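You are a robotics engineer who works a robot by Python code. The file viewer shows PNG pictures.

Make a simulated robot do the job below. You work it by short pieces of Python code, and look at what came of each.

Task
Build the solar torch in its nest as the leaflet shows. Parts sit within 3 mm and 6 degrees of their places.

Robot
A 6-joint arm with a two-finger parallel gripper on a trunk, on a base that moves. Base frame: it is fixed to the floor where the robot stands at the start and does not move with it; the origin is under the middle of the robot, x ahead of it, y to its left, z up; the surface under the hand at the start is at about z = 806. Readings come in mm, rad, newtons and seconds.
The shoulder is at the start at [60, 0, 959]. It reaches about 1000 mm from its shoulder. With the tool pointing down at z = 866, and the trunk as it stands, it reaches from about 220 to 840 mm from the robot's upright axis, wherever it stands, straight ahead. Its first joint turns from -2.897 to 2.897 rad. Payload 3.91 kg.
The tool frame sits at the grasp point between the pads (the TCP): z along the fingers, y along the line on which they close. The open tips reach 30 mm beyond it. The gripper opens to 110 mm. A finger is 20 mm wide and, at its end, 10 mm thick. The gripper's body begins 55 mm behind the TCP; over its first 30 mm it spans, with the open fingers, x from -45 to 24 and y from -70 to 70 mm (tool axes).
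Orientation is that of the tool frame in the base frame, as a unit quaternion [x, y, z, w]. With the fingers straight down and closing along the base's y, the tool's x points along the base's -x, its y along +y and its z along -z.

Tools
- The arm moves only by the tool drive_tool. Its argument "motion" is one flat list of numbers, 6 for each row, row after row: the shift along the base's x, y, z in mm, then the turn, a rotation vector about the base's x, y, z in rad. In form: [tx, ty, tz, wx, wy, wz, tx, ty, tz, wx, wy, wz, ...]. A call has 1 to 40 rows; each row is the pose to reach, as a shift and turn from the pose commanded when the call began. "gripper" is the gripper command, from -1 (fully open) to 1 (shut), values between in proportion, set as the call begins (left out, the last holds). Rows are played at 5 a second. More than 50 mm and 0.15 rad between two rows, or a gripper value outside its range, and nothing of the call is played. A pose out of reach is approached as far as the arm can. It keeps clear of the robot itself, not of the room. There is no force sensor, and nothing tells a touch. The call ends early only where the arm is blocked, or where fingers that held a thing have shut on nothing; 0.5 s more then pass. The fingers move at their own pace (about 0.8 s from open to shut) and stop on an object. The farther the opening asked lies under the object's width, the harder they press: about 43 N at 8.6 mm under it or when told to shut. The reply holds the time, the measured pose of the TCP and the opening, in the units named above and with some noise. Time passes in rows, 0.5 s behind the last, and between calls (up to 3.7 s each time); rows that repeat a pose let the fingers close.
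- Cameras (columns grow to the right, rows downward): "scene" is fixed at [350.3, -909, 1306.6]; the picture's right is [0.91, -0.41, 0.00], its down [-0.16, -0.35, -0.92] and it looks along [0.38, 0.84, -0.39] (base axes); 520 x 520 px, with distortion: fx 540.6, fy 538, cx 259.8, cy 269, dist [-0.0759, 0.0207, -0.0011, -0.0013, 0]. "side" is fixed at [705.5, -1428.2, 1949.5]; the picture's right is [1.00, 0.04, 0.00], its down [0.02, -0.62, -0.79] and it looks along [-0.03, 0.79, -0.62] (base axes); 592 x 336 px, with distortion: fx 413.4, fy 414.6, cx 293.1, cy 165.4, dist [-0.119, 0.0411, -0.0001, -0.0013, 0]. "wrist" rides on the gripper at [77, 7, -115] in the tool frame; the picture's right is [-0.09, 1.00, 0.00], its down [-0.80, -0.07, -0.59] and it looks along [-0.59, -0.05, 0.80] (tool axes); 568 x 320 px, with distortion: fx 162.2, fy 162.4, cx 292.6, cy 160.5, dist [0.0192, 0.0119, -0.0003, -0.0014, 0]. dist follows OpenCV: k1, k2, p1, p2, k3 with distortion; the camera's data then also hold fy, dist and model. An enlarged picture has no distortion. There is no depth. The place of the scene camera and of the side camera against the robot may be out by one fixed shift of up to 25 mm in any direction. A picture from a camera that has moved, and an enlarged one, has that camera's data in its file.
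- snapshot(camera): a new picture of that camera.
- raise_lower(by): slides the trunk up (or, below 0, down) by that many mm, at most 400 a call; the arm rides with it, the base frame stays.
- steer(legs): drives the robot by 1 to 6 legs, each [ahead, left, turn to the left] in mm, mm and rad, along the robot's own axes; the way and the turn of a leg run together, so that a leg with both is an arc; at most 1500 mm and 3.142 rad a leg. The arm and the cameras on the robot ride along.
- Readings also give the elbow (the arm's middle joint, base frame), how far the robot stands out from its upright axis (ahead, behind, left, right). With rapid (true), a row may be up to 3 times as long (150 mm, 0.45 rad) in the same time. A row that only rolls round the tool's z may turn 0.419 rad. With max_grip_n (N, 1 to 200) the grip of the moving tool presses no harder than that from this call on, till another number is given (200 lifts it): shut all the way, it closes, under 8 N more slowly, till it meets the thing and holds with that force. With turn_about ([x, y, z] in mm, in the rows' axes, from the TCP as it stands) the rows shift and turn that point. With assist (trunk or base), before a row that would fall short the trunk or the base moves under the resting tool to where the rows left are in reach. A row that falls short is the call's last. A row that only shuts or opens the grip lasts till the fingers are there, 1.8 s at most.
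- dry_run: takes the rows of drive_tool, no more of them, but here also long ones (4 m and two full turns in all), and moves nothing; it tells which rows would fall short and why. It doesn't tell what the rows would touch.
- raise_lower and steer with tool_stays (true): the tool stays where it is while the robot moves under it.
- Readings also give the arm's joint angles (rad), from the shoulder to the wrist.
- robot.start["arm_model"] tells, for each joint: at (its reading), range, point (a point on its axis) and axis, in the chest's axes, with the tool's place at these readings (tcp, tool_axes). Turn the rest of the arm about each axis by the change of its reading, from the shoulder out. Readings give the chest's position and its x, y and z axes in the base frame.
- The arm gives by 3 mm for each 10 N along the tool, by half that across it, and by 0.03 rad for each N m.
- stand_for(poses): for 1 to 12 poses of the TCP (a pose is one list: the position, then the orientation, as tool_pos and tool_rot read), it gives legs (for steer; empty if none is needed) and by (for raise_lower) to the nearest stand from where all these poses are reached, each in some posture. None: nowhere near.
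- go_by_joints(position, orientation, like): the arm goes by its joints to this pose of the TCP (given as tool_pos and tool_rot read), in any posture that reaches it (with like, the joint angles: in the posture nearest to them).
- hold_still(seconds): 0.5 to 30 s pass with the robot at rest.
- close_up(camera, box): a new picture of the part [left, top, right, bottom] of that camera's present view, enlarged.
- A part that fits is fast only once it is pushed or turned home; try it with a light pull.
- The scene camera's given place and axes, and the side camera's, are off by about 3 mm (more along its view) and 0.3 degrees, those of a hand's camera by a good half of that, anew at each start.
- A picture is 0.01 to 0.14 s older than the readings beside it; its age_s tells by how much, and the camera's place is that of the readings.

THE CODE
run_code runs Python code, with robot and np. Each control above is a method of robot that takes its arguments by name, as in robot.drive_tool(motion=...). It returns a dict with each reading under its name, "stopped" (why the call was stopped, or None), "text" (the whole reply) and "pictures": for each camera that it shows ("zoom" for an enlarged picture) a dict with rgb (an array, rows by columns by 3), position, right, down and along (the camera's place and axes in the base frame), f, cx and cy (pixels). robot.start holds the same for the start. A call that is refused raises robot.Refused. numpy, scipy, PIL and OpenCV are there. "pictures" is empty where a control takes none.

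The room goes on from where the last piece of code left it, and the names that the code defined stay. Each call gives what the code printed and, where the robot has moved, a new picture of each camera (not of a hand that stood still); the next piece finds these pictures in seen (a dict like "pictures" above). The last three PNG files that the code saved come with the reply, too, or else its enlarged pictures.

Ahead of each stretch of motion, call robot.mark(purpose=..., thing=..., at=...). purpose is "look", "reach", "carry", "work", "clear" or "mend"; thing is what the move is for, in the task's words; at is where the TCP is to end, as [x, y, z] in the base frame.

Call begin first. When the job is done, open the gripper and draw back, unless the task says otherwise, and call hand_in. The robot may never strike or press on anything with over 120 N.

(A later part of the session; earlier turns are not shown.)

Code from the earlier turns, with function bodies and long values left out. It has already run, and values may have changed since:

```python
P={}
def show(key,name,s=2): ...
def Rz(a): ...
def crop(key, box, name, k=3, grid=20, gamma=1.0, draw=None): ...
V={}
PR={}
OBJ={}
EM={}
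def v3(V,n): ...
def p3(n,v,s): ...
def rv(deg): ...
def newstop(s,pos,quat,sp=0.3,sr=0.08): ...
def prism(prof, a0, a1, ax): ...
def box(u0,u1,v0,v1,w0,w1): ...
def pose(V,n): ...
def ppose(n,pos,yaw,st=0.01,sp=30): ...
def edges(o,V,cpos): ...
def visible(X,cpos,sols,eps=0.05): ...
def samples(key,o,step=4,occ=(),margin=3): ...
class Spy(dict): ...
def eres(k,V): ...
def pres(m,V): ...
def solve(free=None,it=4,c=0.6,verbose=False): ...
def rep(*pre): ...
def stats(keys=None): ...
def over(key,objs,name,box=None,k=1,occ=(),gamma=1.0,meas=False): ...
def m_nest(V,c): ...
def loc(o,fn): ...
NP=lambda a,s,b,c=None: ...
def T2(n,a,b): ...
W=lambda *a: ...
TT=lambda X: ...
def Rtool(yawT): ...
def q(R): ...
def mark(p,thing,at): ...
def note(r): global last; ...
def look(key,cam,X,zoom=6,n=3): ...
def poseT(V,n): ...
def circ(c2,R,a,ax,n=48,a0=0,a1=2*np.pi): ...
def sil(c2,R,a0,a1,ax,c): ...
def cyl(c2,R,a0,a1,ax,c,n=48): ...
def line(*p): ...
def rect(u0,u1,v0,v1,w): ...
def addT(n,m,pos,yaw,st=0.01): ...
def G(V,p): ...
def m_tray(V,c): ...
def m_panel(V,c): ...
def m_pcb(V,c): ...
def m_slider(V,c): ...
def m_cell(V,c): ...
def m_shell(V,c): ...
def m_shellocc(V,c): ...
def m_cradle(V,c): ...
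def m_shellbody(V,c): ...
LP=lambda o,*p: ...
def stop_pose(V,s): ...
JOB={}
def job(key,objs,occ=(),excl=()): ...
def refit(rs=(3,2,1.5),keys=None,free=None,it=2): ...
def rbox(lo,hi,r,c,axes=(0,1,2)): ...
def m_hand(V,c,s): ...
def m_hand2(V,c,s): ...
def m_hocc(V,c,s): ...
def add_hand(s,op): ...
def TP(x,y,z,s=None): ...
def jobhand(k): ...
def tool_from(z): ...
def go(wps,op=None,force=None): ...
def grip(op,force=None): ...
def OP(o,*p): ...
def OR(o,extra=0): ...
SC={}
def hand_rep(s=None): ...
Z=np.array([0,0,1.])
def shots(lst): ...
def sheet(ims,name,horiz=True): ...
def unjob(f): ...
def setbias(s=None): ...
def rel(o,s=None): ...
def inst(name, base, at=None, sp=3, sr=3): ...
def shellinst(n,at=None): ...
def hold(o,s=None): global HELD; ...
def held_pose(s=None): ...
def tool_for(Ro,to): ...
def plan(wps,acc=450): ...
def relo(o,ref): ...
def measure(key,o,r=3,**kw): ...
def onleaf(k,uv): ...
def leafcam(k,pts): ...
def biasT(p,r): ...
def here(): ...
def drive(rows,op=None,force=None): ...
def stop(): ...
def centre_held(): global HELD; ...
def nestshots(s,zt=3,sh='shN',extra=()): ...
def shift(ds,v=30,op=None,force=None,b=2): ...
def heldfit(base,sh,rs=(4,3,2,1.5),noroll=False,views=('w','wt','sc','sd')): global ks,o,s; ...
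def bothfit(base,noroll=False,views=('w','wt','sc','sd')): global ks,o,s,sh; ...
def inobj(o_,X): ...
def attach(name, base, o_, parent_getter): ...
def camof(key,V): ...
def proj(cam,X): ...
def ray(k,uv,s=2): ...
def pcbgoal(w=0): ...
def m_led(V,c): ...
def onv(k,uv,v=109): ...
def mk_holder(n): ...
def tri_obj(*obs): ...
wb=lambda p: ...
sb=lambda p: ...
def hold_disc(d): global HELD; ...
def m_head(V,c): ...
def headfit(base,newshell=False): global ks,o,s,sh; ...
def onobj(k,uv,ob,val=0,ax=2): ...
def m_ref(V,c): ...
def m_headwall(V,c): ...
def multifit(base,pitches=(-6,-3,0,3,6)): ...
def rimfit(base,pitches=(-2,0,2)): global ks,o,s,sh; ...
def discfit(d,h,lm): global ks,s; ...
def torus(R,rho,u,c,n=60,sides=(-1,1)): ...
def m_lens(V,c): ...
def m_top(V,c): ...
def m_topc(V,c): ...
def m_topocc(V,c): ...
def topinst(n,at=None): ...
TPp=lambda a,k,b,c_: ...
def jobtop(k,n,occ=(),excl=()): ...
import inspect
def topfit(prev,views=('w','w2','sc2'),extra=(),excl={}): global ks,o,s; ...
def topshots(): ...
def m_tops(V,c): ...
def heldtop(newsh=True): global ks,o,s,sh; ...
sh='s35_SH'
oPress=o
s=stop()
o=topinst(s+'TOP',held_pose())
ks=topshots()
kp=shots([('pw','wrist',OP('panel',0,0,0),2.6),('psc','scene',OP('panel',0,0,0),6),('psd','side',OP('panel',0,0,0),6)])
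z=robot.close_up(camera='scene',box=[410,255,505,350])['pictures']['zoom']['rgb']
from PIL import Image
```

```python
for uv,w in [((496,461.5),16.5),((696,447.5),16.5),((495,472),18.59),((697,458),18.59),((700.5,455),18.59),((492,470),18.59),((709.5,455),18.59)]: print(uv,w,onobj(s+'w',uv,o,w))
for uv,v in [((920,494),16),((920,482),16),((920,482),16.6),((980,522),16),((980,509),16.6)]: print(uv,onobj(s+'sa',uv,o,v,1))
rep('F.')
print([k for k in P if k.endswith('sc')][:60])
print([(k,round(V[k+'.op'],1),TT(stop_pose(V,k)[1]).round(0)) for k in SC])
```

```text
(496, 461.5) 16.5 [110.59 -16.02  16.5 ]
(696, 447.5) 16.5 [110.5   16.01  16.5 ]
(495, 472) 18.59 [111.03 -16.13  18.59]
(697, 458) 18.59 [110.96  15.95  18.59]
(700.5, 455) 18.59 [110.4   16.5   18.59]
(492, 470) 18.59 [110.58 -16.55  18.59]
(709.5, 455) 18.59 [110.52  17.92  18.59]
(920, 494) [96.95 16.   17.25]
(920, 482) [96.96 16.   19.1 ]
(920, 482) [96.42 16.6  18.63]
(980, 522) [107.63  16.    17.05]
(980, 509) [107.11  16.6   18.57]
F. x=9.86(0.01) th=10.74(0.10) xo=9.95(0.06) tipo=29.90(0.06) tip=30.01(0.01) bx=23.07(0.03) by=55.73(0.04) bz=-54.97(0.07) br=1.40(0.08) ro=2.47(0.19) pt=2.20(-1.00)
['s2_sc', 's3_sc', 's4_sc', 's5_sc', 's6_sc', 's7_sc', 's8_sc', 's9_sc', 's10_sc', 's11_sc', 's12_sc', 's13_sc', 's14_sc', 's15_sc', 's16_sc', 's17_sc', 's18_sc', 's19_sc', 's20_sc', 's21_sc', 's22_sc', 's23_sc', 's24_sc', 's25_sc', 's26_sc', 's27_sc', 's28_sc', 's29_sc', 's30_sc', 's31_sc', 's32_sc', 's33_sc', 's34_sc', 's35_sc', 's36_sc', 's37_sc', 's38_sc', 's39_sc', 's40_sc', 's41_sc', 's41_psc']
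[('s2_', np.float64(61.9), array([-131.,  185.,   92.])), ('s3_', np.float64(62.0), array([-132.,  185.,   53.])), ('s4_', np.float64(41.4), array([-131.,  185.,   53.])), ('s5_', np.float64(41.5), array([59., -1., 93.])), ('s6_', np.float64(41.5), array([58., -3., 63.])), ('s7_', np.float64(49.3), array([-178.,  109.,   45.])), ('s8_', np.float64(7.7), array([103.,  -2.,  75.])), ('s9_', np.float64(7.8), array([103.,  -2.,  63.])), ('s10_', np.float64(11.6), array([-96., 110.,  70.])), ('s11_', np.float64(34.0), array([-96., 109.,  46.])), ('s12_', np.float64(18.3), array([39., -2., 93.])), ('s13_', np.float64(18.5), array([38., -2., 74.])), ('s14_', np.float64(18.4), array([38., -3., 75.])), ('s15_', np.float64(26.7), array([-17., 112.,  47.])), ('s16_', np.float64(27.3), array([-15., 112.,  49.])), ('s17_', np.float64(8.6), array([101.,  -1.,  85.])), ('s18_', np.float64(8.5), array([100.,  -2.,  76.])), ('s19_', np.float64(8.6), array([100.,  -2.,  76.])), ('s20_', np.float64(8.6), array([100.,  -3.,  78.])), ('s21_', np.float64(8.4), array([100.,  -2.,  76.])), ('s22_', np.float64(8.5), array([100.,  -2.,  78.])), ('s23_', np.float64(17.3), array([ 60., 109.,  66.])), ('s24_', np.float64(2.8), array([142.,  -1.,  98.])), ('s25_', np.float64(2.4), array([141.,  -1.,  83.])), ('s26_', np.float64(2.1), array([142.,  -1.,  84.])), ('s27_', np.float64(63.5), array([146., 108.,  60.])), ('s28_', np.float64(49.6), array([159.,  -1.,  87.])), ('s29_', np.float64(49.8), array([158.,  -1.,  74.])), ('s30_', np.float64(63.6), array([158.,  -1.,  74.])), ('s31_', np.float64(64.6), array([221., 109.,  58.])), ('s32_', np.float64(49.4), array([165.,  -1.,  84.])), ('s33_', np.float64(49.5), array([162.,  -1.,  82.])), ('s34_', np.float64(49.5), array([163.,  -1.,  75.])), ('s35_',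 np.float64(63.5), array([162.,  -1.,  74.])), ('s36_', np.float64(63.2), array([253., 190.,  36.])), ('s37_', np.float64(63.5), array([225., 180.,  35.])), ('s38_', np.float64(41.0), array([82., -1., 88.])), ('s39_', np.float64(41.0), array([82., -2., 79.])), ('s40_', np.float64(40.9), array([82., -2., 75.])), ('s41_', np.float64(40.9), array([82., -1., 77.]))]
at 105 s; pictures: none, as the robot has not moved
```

```python
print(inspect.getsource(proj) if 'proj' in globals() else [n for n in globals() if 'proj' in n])
show('s2_sc','o_a.png');show('s7_sc','o_b.png');show('s10_sc','o_c.png')
```

```text
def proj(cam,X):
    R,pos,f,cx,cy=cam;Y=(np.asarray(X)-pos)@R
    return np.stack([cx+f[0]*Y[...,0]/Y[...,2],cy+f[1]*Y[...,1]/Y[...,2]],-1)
at 105 s; pictures: o_a.png, o_b.png, o_c.png
```

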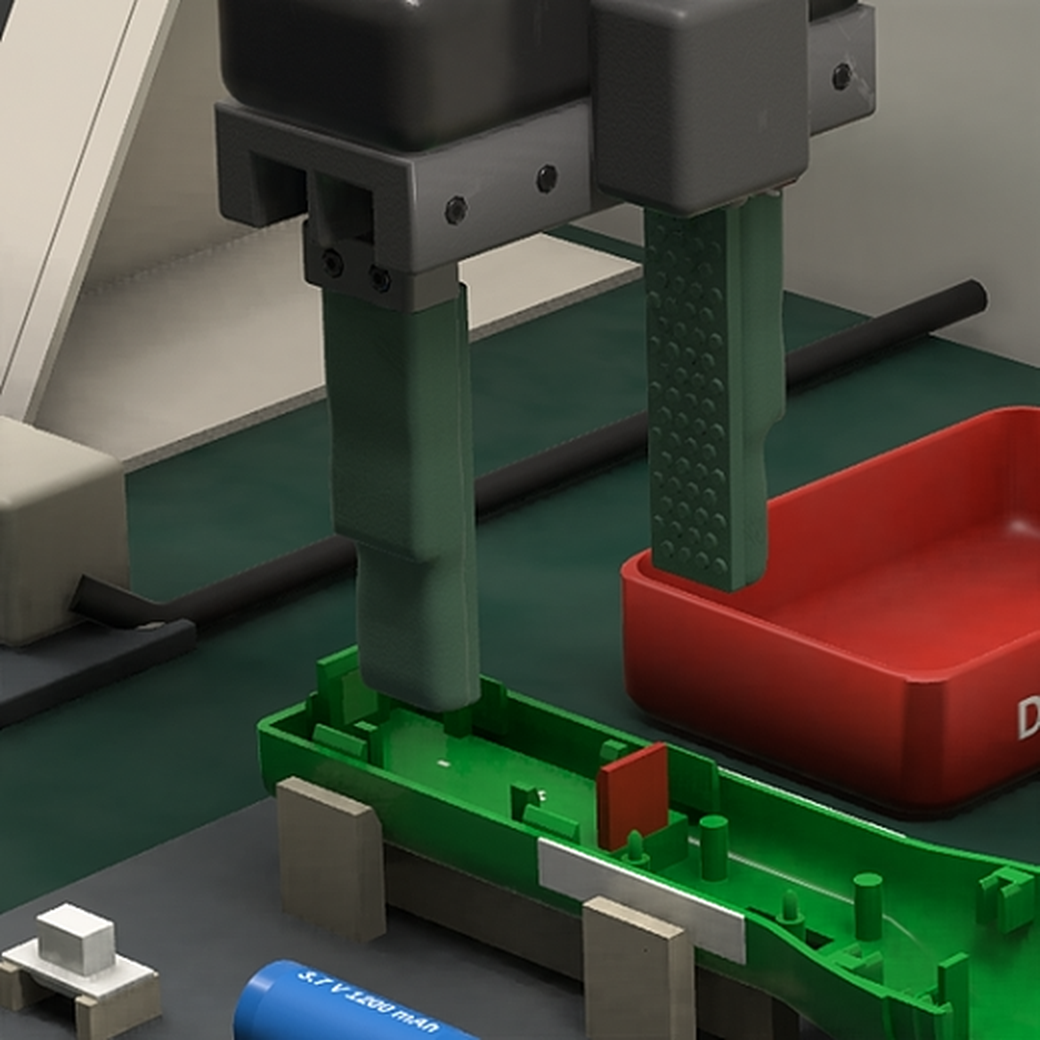

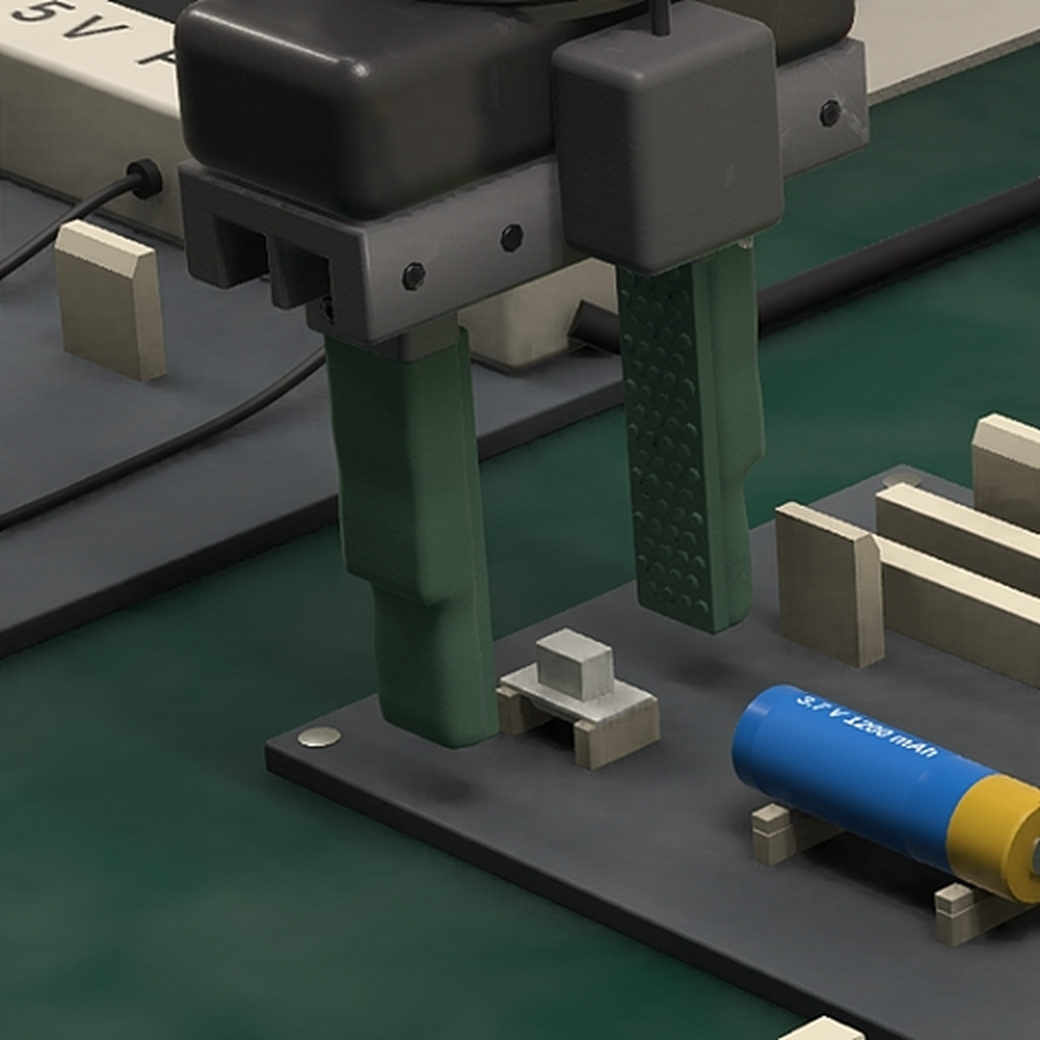

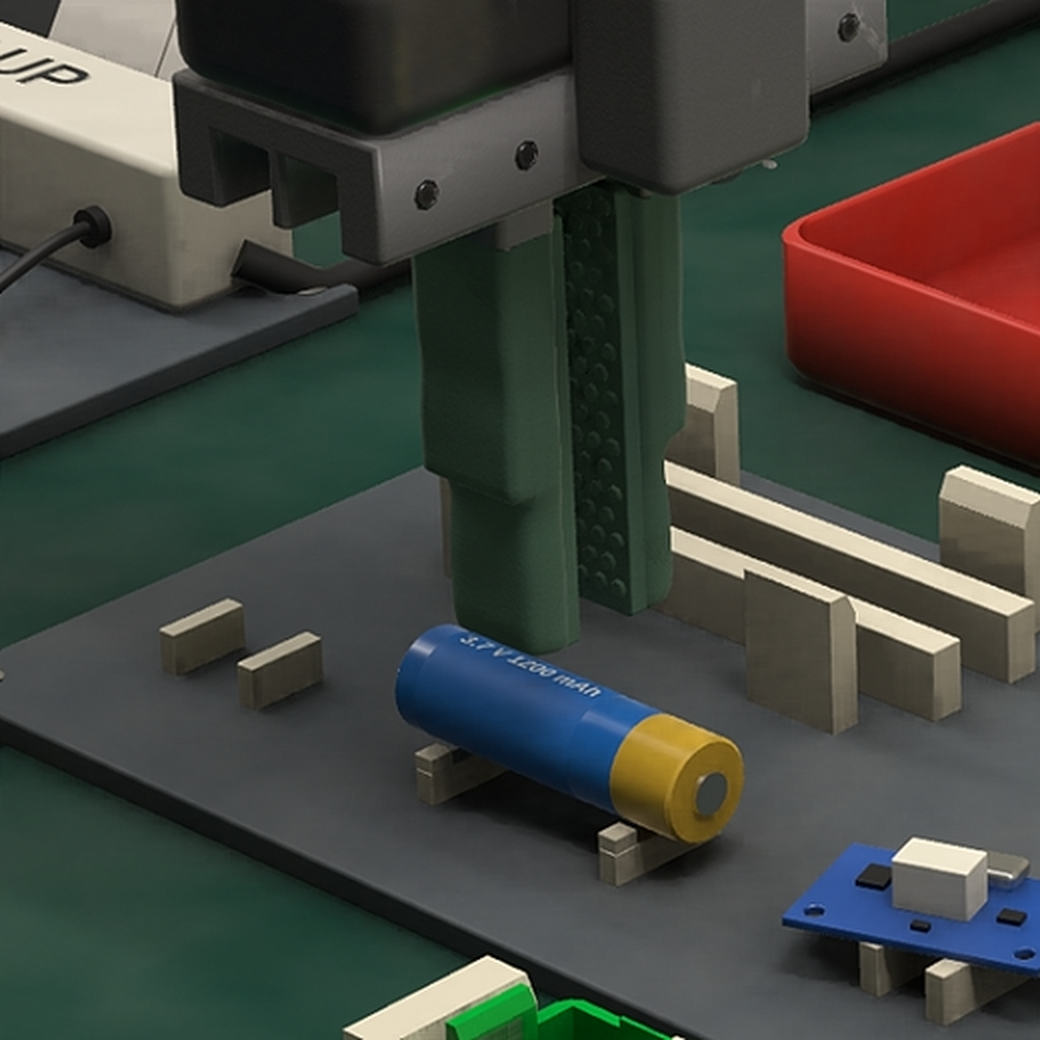

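```python
mark('work','upper shell',here()[0]-Z*2.4)
shift(-Z*3.0,10)
biasT([-0.8,-0.6,-1.1],[-0.15,-0.22,-0.1])
p0,R0=here()
mark('clear','upper shell',p0+Z*30)
grip(49)
pt=OP('panel',0,0,-1.96+1.0+30);Rt=OR('panel')
mark('reach','solar panel',pt)
go([(p0+Z*38,R0,110,14),(pt+Z*50,Rt,220,28),(pt+Z*8,Rt,110,4),(pt,Rt,25,1)])
s=stop()
ks=shots([('w','wrist',TP(0,0,30),2.8),('wt','wrist',OP('hled',0,20,0),2.6),('sc','scene',TP(0,0,8),6),('sd','side',TP(0,0,25),6)])
o=inst(s+'PAN','panel');PR[o+'.z']=(V[o+'.z'],0.01);PR[o+'.roll']=(0,0.01);PR[o+'.pitch']=(0,0.01)
jobhand(s+'sc');job(s+'wt',['hled','tray'],['hbig_'+s])
refit((12,8,5,3),keys=ks,free=[s+'.'])
for k in('w','sc','sd'): job(s+k,[o],['hocc_'+s])
refit((5,3,2,1.5),keys=ks,free=[s]);stats([k for k in EM if k[0] in ks]);hand_rep();rel(o);relo(o,'panel')
over(s+'w',[o,'hand_'+s],'o_a.png',occ=['hocc_'+s]);over(s+'sc',[o,'hand_'+s,'hand2_'+s],'o_b.png',box=(220,420,820,820),k=2,occ=['hocc_'+s])
```

```text
t=105.1 rows=2 T=[82.97 -0.95 75.6 ] read-cmd=[ 0.3  -0.21  0.11] rot=[-0.1  -0.23 -0.12] open=39.2 stopped=None
t=105.9 rows=1 T=[82.52 -0.74 74.9 ] read-cmd=[-0.15  0.   -0.59] rot=[-0.1  -0.23 -0.12] open=49.2 stopped=None
t=108.7 rows=13 T=[ 47.26 179.66  35.2 ] read-cmd=[-0.15 -0.28 -0.34] rot=[ 0.05 -0.11  0.1 ] open=49.2 stopped=None
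('s42_sc', 'hand_s42_') 127 med 0.29; ('s42_sc', 'hand2_s42_') 82 med 0.28; ('s42_wt', 'hled') 68 med 0.33; ('s42_wt', 'tray') 230 med 0.21; ('s42_w', 's42_PAN') 173 med 0.37; ('s42_sc', 's42_PAN') 148 med 0.25; ('s42_sd', 's42_PAN') 70 med 0.16; 
s42_ TCP T [ 47.18 178.88  34.13] fit-read [ 0.55  1.41 -0.07] [-0.03 -0.06 -0.16] fit-cmd [-0.22 -1.06 -1.41] [-0.01 -0.05 -0.11] op 50.93
tips in s42_PAN frame [ 0.23 -0.4  -1.27] roll,pitch,yaw [0.12 0.19 0.3 ]
s42_PAN in panel [0.29 0.05 0.  ] roll,pitch,yaw [ 0.    0.   -0.31]
at 109 s; pictures: scene, wrist, side, o_a.png, o_b.png
```

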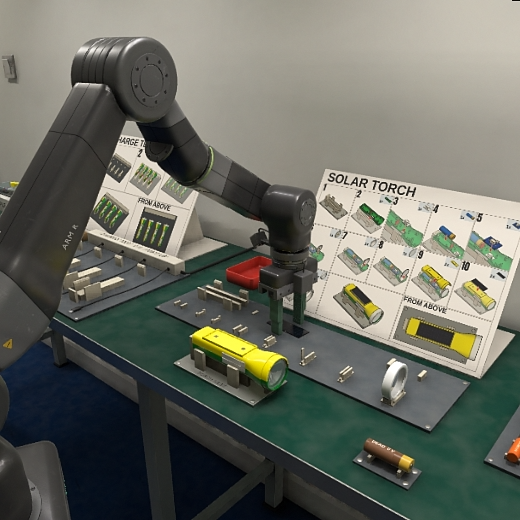

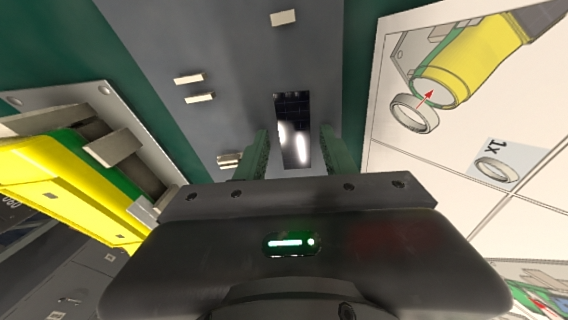

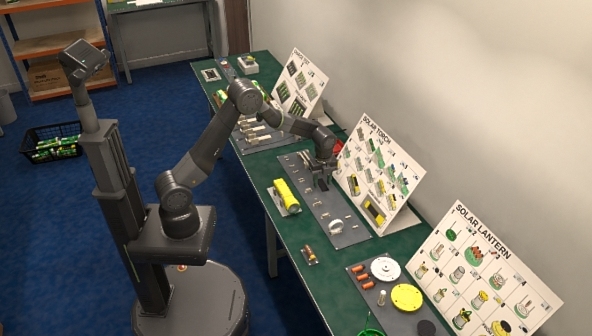

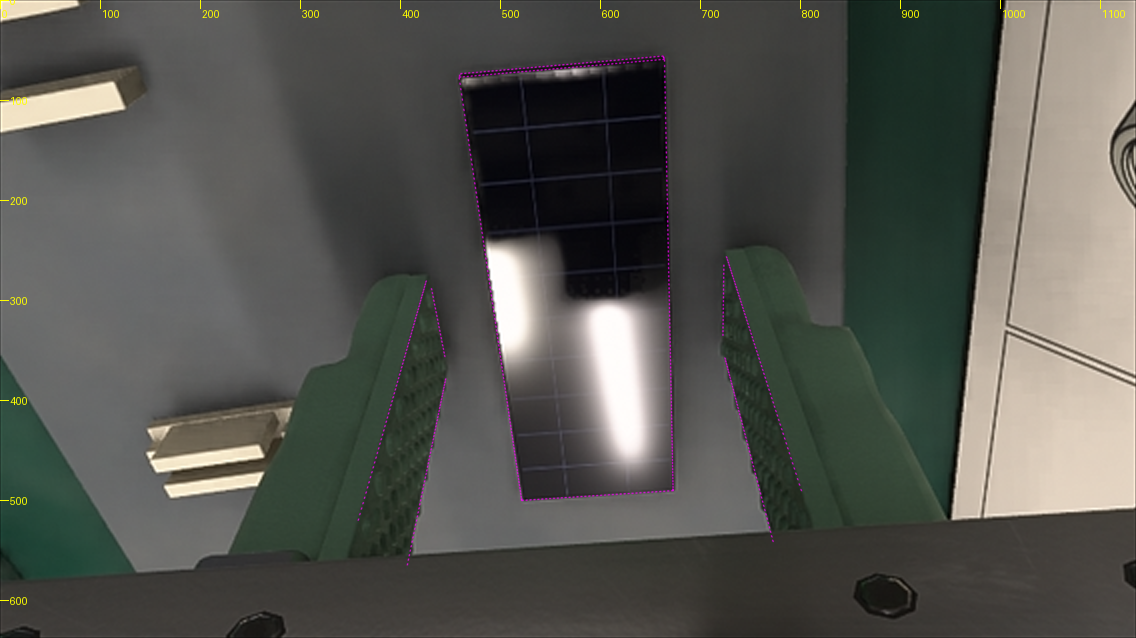

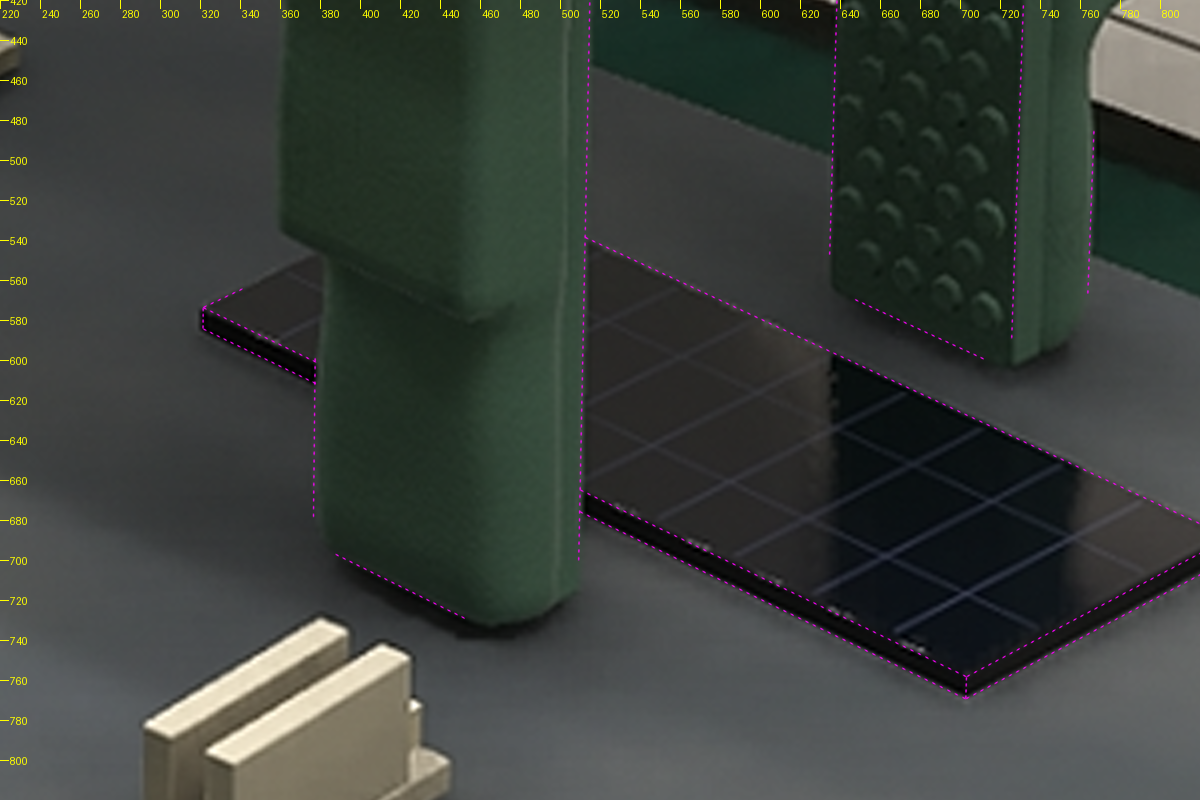

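```python
z=robot.close_up(camera='wrist',box=[375,62,489,138])['pictures']['zoom']['rgb']
Image.fromarray(z).resize((z.shape[1]*2,z.shape[0]*2),Image.LANCZOS).save('o_a.png')
z=robot.close_up(camera='wrist',box=[450,138,545,192])['pictures']['zoom']['rgb']
Image.fromarray(z).resize((z.shape[1]*2,z.shape[0]*2),Image.LANCZOS).save('o_b.png')
oPan=o;sPan=s
tp_=topinst(s+'TOP',OBJ[oPress][1](V))
k2=shots([('sa','scene',OP(tp_,45,0,0),6),('sb','scene',OP(tp_,130,0,0),6),('sd2','side',OP(tp_,85,0,5),6),('w3','wrist',OP(tp_,65,0,15),3)])
for k in k2: jobtop(k,tp_,['hbig_'+s])
refit((4,3,2,1.5),keys=k2,free=[tp_]);stats([k for k in EM if k[0] in k2]);relo(tp_,'nest');relo(tp_,sh)
over(s+'sa',[tp_,tp_+'c'],'o_c.png',occ=[tp_+'occ'])
```

```text
('s42_sa', 's42_TOP') 377 med 0.13; ('s42_sa', 's42_TOPc') 36 med 0.05; ('s42_sb', 's42_TOP') 424 med 0.11; ('s42_sb', 's42_TOPc') 36 med 0.09; ('s42_sd2', 's42_TOP') 204 med 0.15; ('s42_sd2', 's42_TOPc') 8 med 0.09; ('s42_w3', 's42_TOP') 316 med 0.25; ('s42_w3', 's42_TOPc') 35 med 0.14; 
s42_TOP in nest [ 0.56  0.52 40.12] roll,pitch,yaw [-0.03  0.    0.02]
s42_TOP in s35_SH [0.67 0.4  0.03] roll,pitch,yaw [ 0.08 -0.02  0.02]
at 109 s; pictures: o_a.png, o_b.png, o_c.png
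```

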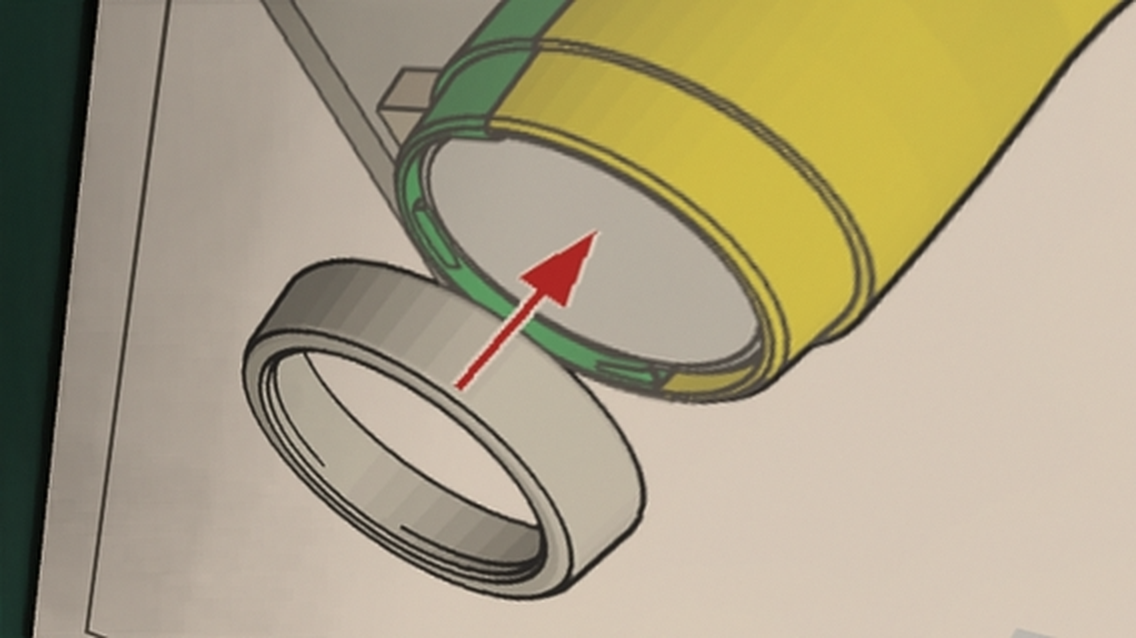

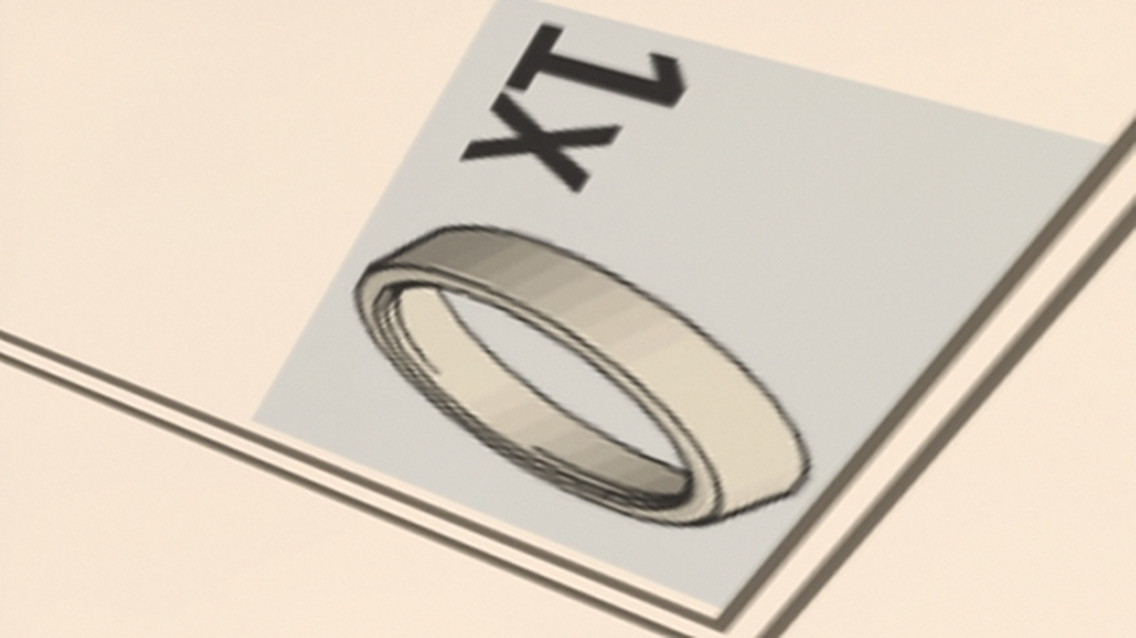

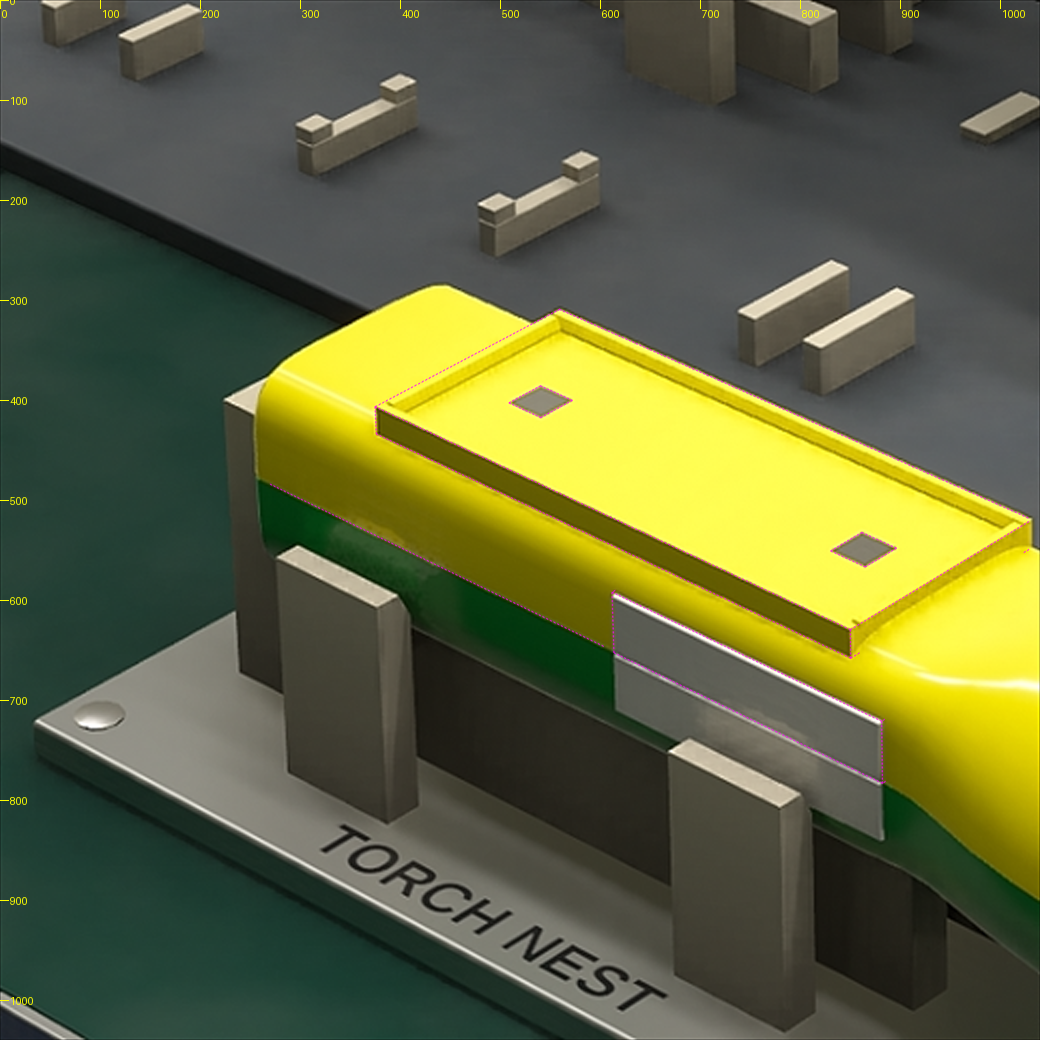

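```python
mark('reach','solar panel',here()[0])
r=grip(0,15)
s=stop()
ks=shots([('w','wrist',TP(0,0,30),2.8),('wt','wrist',OP('hled',0,20,0),2.6),('sc','scene',TP(0,0,8),6),('sd','side',TP(0,0,25),6)])
o=inst(s+'PAN','panel')
jobhand(s+'sc');job(s+'wt',['hled','tray'],['hbig_'+s])
refit((12,8,5,3),keys=ks,free=[s+'.'])
for k in('w','sc','sd'): job(s+k,[o],['hocc_'+s])
refit((5,3,2,1.5),keys=ks,free=[s]);stats([k for k in EM if k[0] in ks]);hand_rep();rel(o);relo(o,'panel')
over(s+'w',[o,'hand_'+s],'o_a.png',occ=['hocc_'+s]);over(s+'sc',[o,'hand_'+s,'hand2_'+s],'o_b.png',box=(220,420,820,820),k=2,occ=['hocc_'+s])
```

```text
t=110.9 rows=1 T=[ 46.6  180.85  35.4 ] read-cmd=[-0.81  0.91 -0.14] rot=[ 0.12 -0.46  0.1 ] open=30.2 stopped=None
('s43_sc', 'hand_s43_') 131 med 0.23; ('s43_sc', 'hand2_s43_') 84 med 0.44; ('s43_wt', 'hled') 132 med 0.24; ('s43_wt', 'tray') 630 med 0.47; ('s43_w', 's43_PAN') 170 med 0.31; ('s43_sc', 's43_PAN') 153 med 0.17; ('s43_sd', 's43_PAN') 51 med 0.12; 
s43_ TCP T [ 46.83 179.34  34.44] fit-read [-0.22  1.07  0.34] [0.11 0.31 0.07] fit-cmd [-0.58 -0.6  -1.1 ] [ 0.09 -0.11  0.11] op 32.21
tips in s43_PAN frame [ 0.1   0.19 -1.09] roll,pitch,yaw [0.19 0.39 0.13]
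s43_PAN in panel [ 0.04 -0.05  0.13] roll,pitch,yaw [ 0.04 -0.26  0.08]
at 111 s; pictures: scene, wrist, side, o_a.png, o_b.png
```

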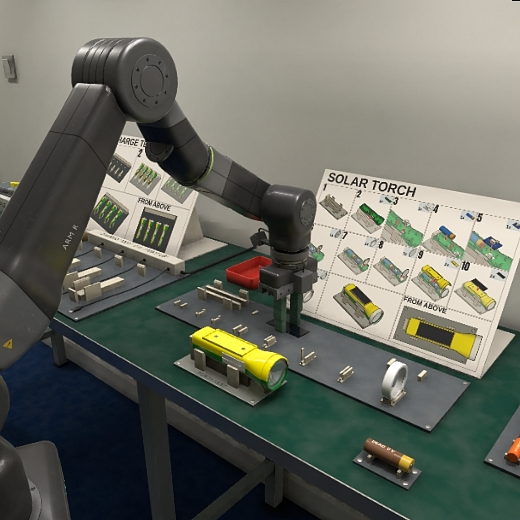

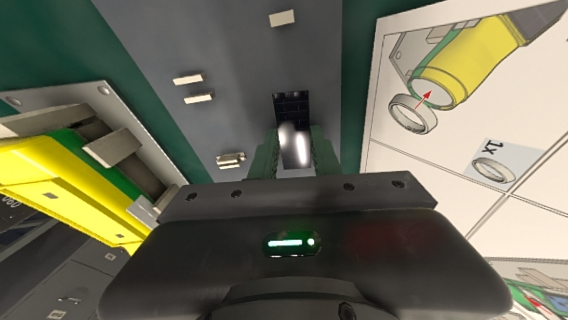

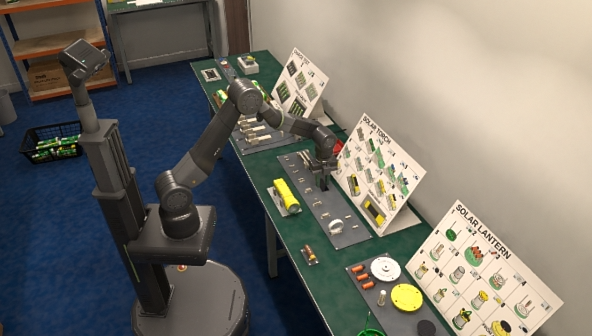

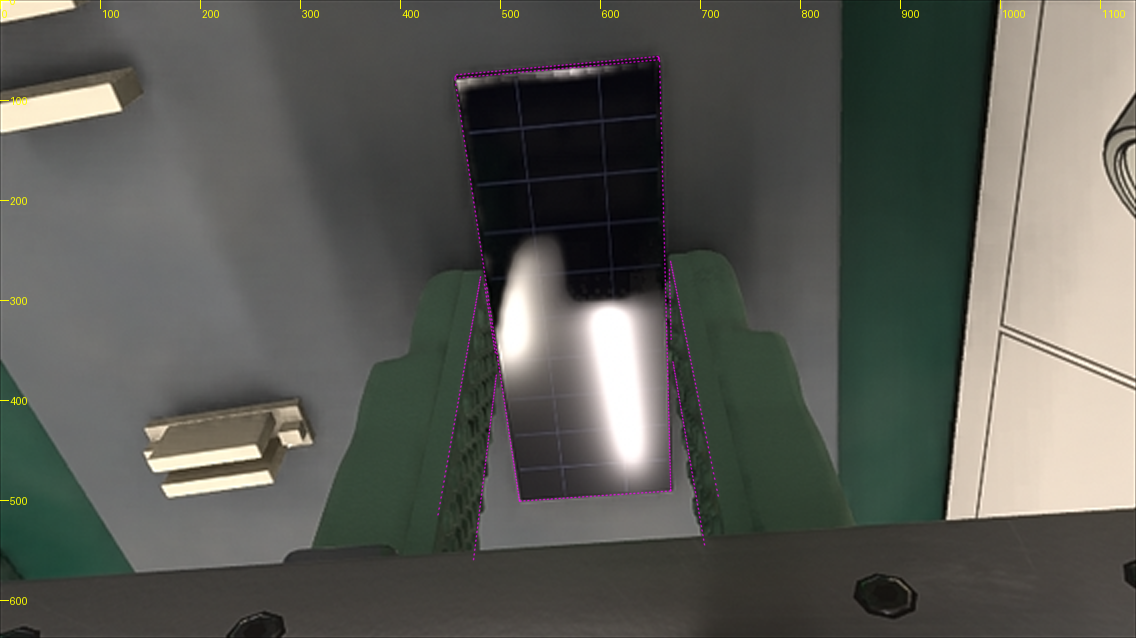

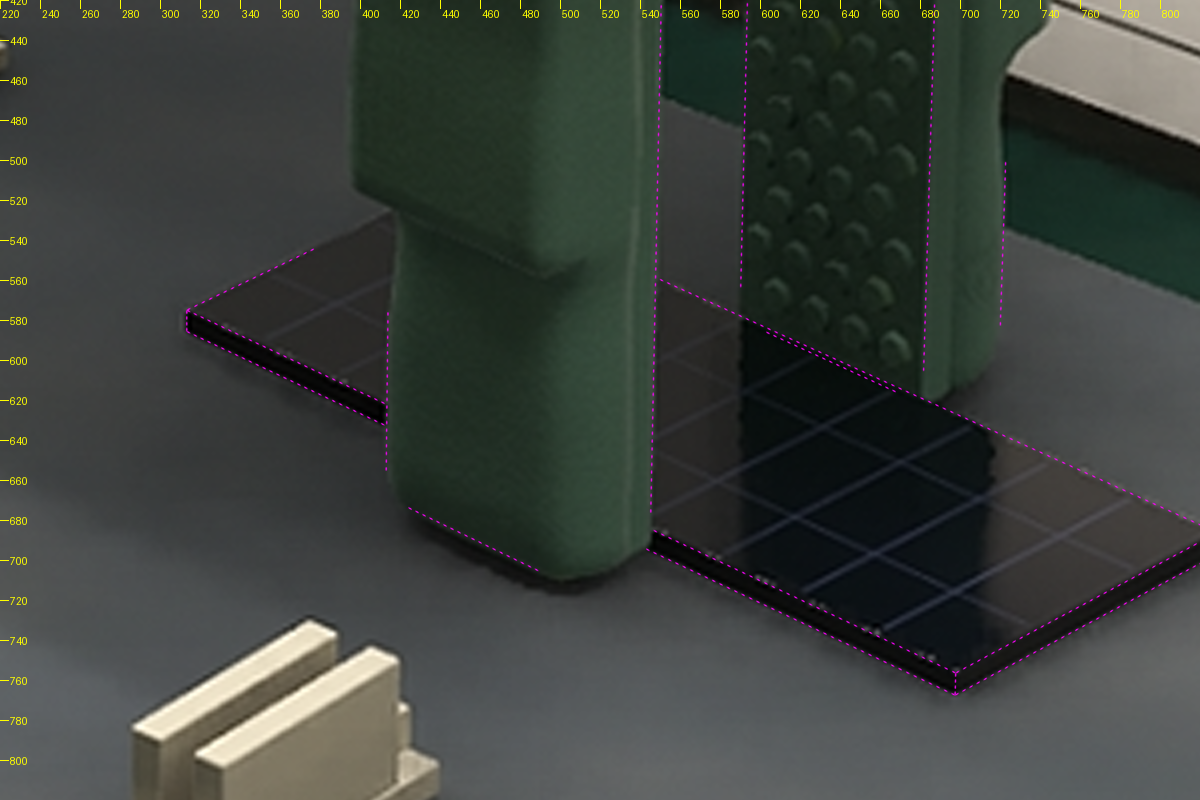

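```python
hold('panel');centre_held()
biasT([-0.65,-0.65,-1.1],[-0.05,-0.18,-0.08])
Rs,ts=OBJ[tp_][1](V)
p1,R1=tool_for(Rs,ts+Rs@[68.53,0,18.59+1.96+4.5]);p0,R0=here()
mark('carry','solar panel',p1-Z*5.5)
go([(p0+Z*8,R0,25,3),(p0+Z*76,R0,120,35),(p1+Z*16,R1,160,16),(p1,R1,45,2)])
def panfit():
    global s,o,ks,tp_
    s=stop();o=inst(s+'PAN','panel',held_pose());tp0=tp_;tp_=topinst(s+'TOP',OBJ[tp0][1](V));OBJ[tp_+'s']=(m_tops,OBJ[tp_][1])
    ks=shots([('w','wrist',TP(0,0,30),2.8),('wt','wrist',OP(tp_,20,0,0),2.4),('sc','scene',TP(0,0,8),6),('sb','scene',OP(tp_,125,0,5),6),('sd','side',TP(0,0,25),6)])
    jobhand(s+'sc');job(s+'wt',['nest'],['hbig_'+s,sh+'body',tp_+'occ',tp_,o])
    refit((12,8,5,3),keys=ks,free=[s+'.']);inst(o,'panel',held_pose())
    for k in('w','sc','sd'): job(s+k,[o],['hocc_'+s])
    for k in('w','wt','sc','sb','sd'): job(s+k,[tp_],['hocc_'+s,tp_+'occ',o])
    job(s+'wt',[tp_+'s'],['hocc_'+s])
    refit((4,3,2,1.5),keys=ks,free=[s]);stats([k for k in EM if k[0] in ks]);hand_rep();rel(o);relo(o,tp_);relo(tp_,'nest');hold(o)
    over(s+'w',[o,tp_],'o_a.png',box=(380,0,780,560),k=2,occ=['hocc_'+s,o,tp_+'occ']);over(s+'sc',[o,tp_],'o_b.png',box=(160,420,880,860),k=2,occ=['hocc_'+s,o,tp_+'occ'])
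panfit()
```

```text
t=114.0 rows=15 T=[66.69  0.57 98.6 ] read-cmd=[-1.33  1.13 -0.12] rot=[-0.46 -0.17  0.02] open=30.1 stopped=None
('s44_sc', 'hand_s44_') 156 med 0.23; ('s44_sc', 'hand2_s44_') 94 med 0.35; ('s44_wt', 'nest') 309 med 0.12; ('s44_w', 's44_PAN') 172 med 0.54; ('s44_sc', 's44_PAN') 182 med 0.16; ('s44_sd', 's44_PAN') 63 med 0.20; ('s44_w', 's44_TOP') 94 med 0.47; ('s44_wt', 's44_TOP') 57 med 0.29; ('s44_sc', 's44_TOP') 336 med 0.14; ('s44_sb', 's44_TOP') 373 med 0.14; ('s44_sd', 's44_TOP') 145 med 0.27; ('s44_wt', 's44_TOPs') 88 med 0.22; 
s44_ TCP T [67.08 -0.61 97.93] fit-read [ 0.92 -0.42 -0.05] [-0.18 -0.14  0.15] fit-cmd [-0.94 -0.06 -0.79] [-0.58 -0.15  0.08] op 32.04
tips in s44_PAN frame [ 0.18 -0.   -1.56] roll,pitch,yaw [-0.01  0.36  0.06]
s44_PAN in s44_TOP [68.03  0.42 25.87] roll,pitch,yaw [-0.29 -0.13  0.42]
s44_TOP in nest [ 0.76  0.55 40.13] roll,pitch,yaw [-0.03 -0.07 -0.09]
at 114 s; pictures: scene, wrist, side, o_a.png, o_b.png
```

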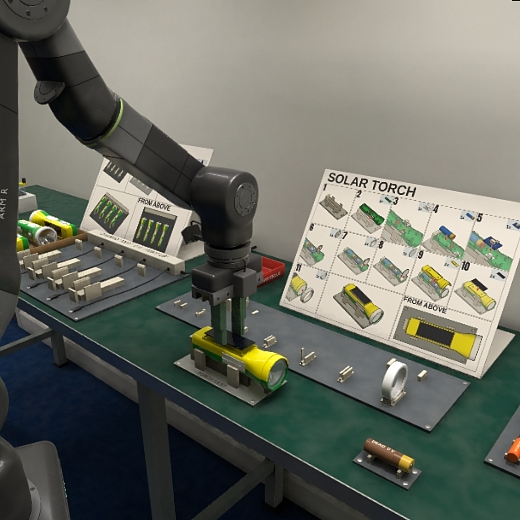

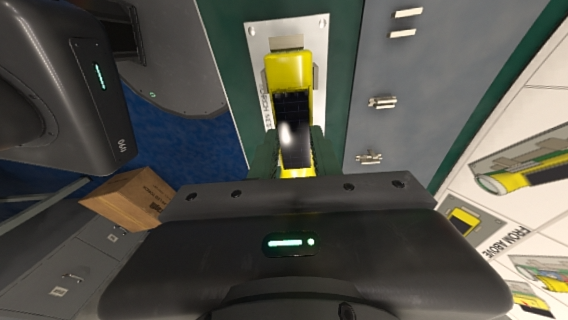

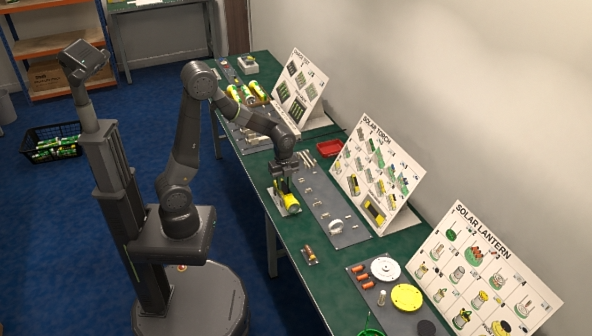

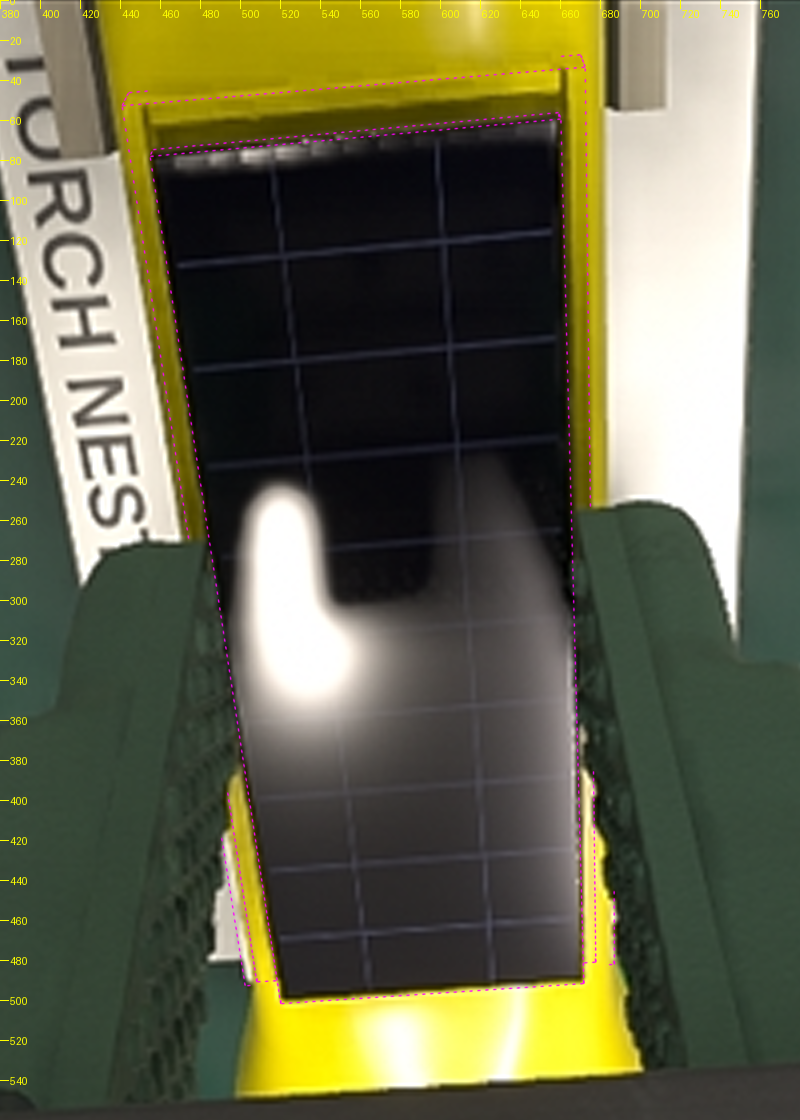

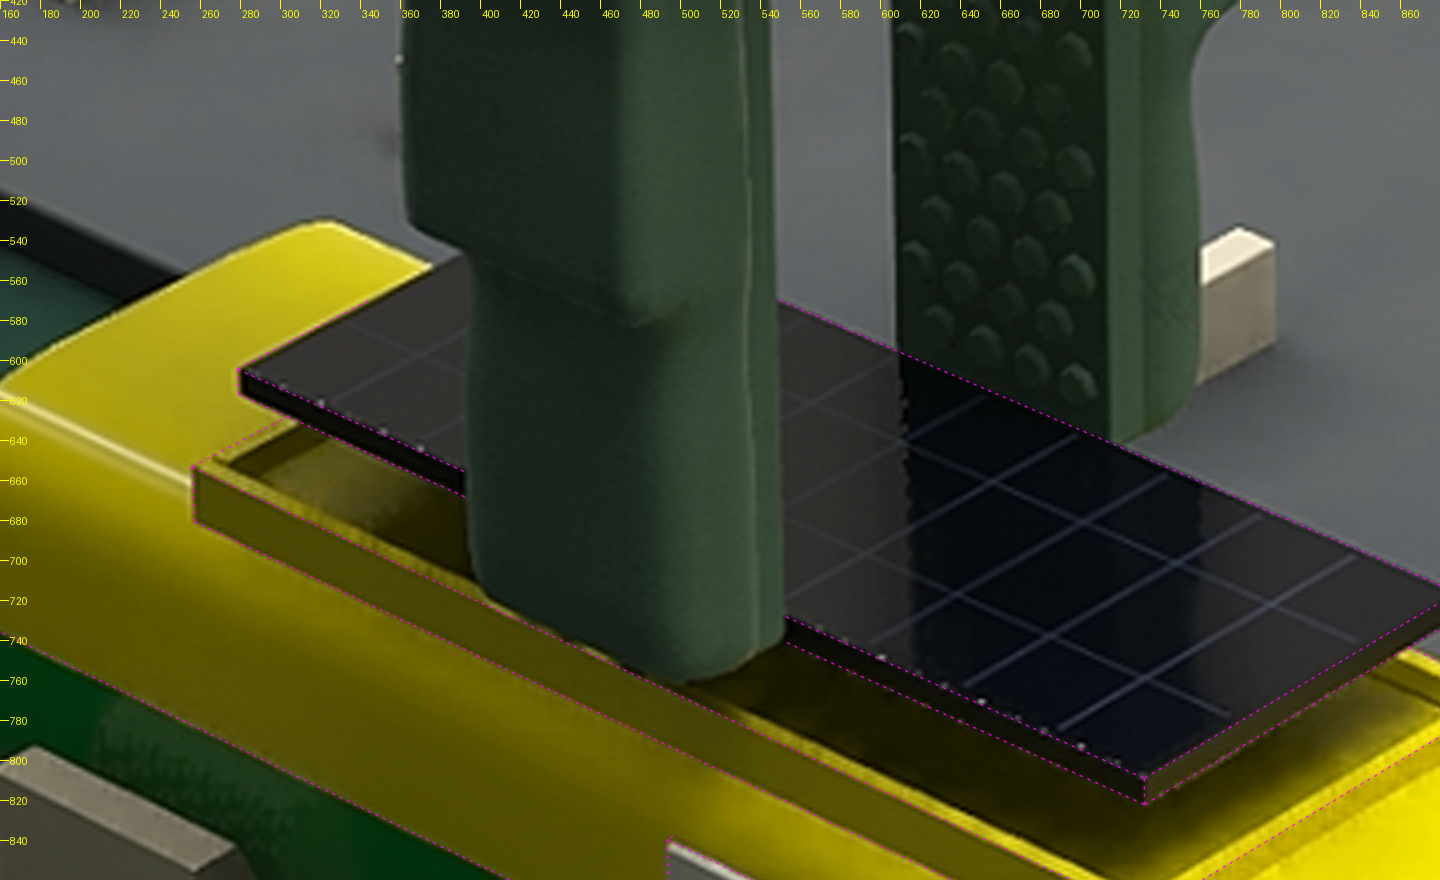

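```python
relo(o,'s42_TOP')
biasT([-0.8,-0.3,-0.95],[-0.35,-0.17,0.03])
Rs,ts=OBJ['s42_TOP'][1](V)
p1,R1=tool_for(Rs@rv([0,0.1,0]),ts+Rs@[68.6,0,20.25])
mark('carry','solar panel',p1)
go([(p1,R1,12,2)])
tp_='s42_TOP';panfit();relo(o,'s42_TOP')
```

```text
s44_PAN in s42_TOP [68.19  0.33 25.96] roll,pitch,yaw [-0.29 -0.2   0.31]
t=115.0 rows=4 T=[68.01 -2.03 93.6 ] read-cmd=[-0.43 -1.25  0.44] rot=[-0.13 -0.25  0.38] open=30.1 stopped=None
('s45_sc', 'hand_s45_') 153 med 0.27; ('s45_sc', 'hand2_s45_') 94 med 0.38; ('s45_wt', 'nest') 310 med 0.15; ('s45_w', 's45_PAN') 150 med 0.37; ('s45_sc', 's45_PAN') 171 med 0.47; ('s45_sd', 's45_PAN') 47 med 0.27; ('s45_w', 's45_TOP') 83 med 0.61; ('s45_wt', 's45_TOP') 32 med 0.72; ('s45_sc', 's45_TOP') 338 med 0.20; ('s45_sb', 's45_TOP') 365 med 0.14; ('s45_sd', 's45_TOP') 160 med 0.22; ('s45_wt', 's45_TOPs') 88 med 0.19; 
s45_ TCP T [67.85 -1.32 92.75] fit-read [ 0.42  0.09 -0.78] [-0.12  0.08  0.19] fit-cmd [-0.59 -0.53 -0.41] [-0.25 -0.1   0.36] op 32.04
tips in s45_PAN frame [ 0.04 -0.01 -1.24] roll,pitch,yaw [-0.19  0.15 -0.06]
s45_PAN in s45_TOP [68.88 -0.15 20.55] roll,pitch,yaw [0.49 0.51 0.51]
s45_TOP in nest [ 0.65  0.51 39.88] roll,pitch,yaw [-0.25 -0.13 -0.05]
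s45_PAN in s42_TOP [68.92 -0.18 20.47] roll,pitch,yaw [0.28 0.38 0.44]
at 115 s; pictures: scene, wrist, side, o_a.png, o_b.png
```

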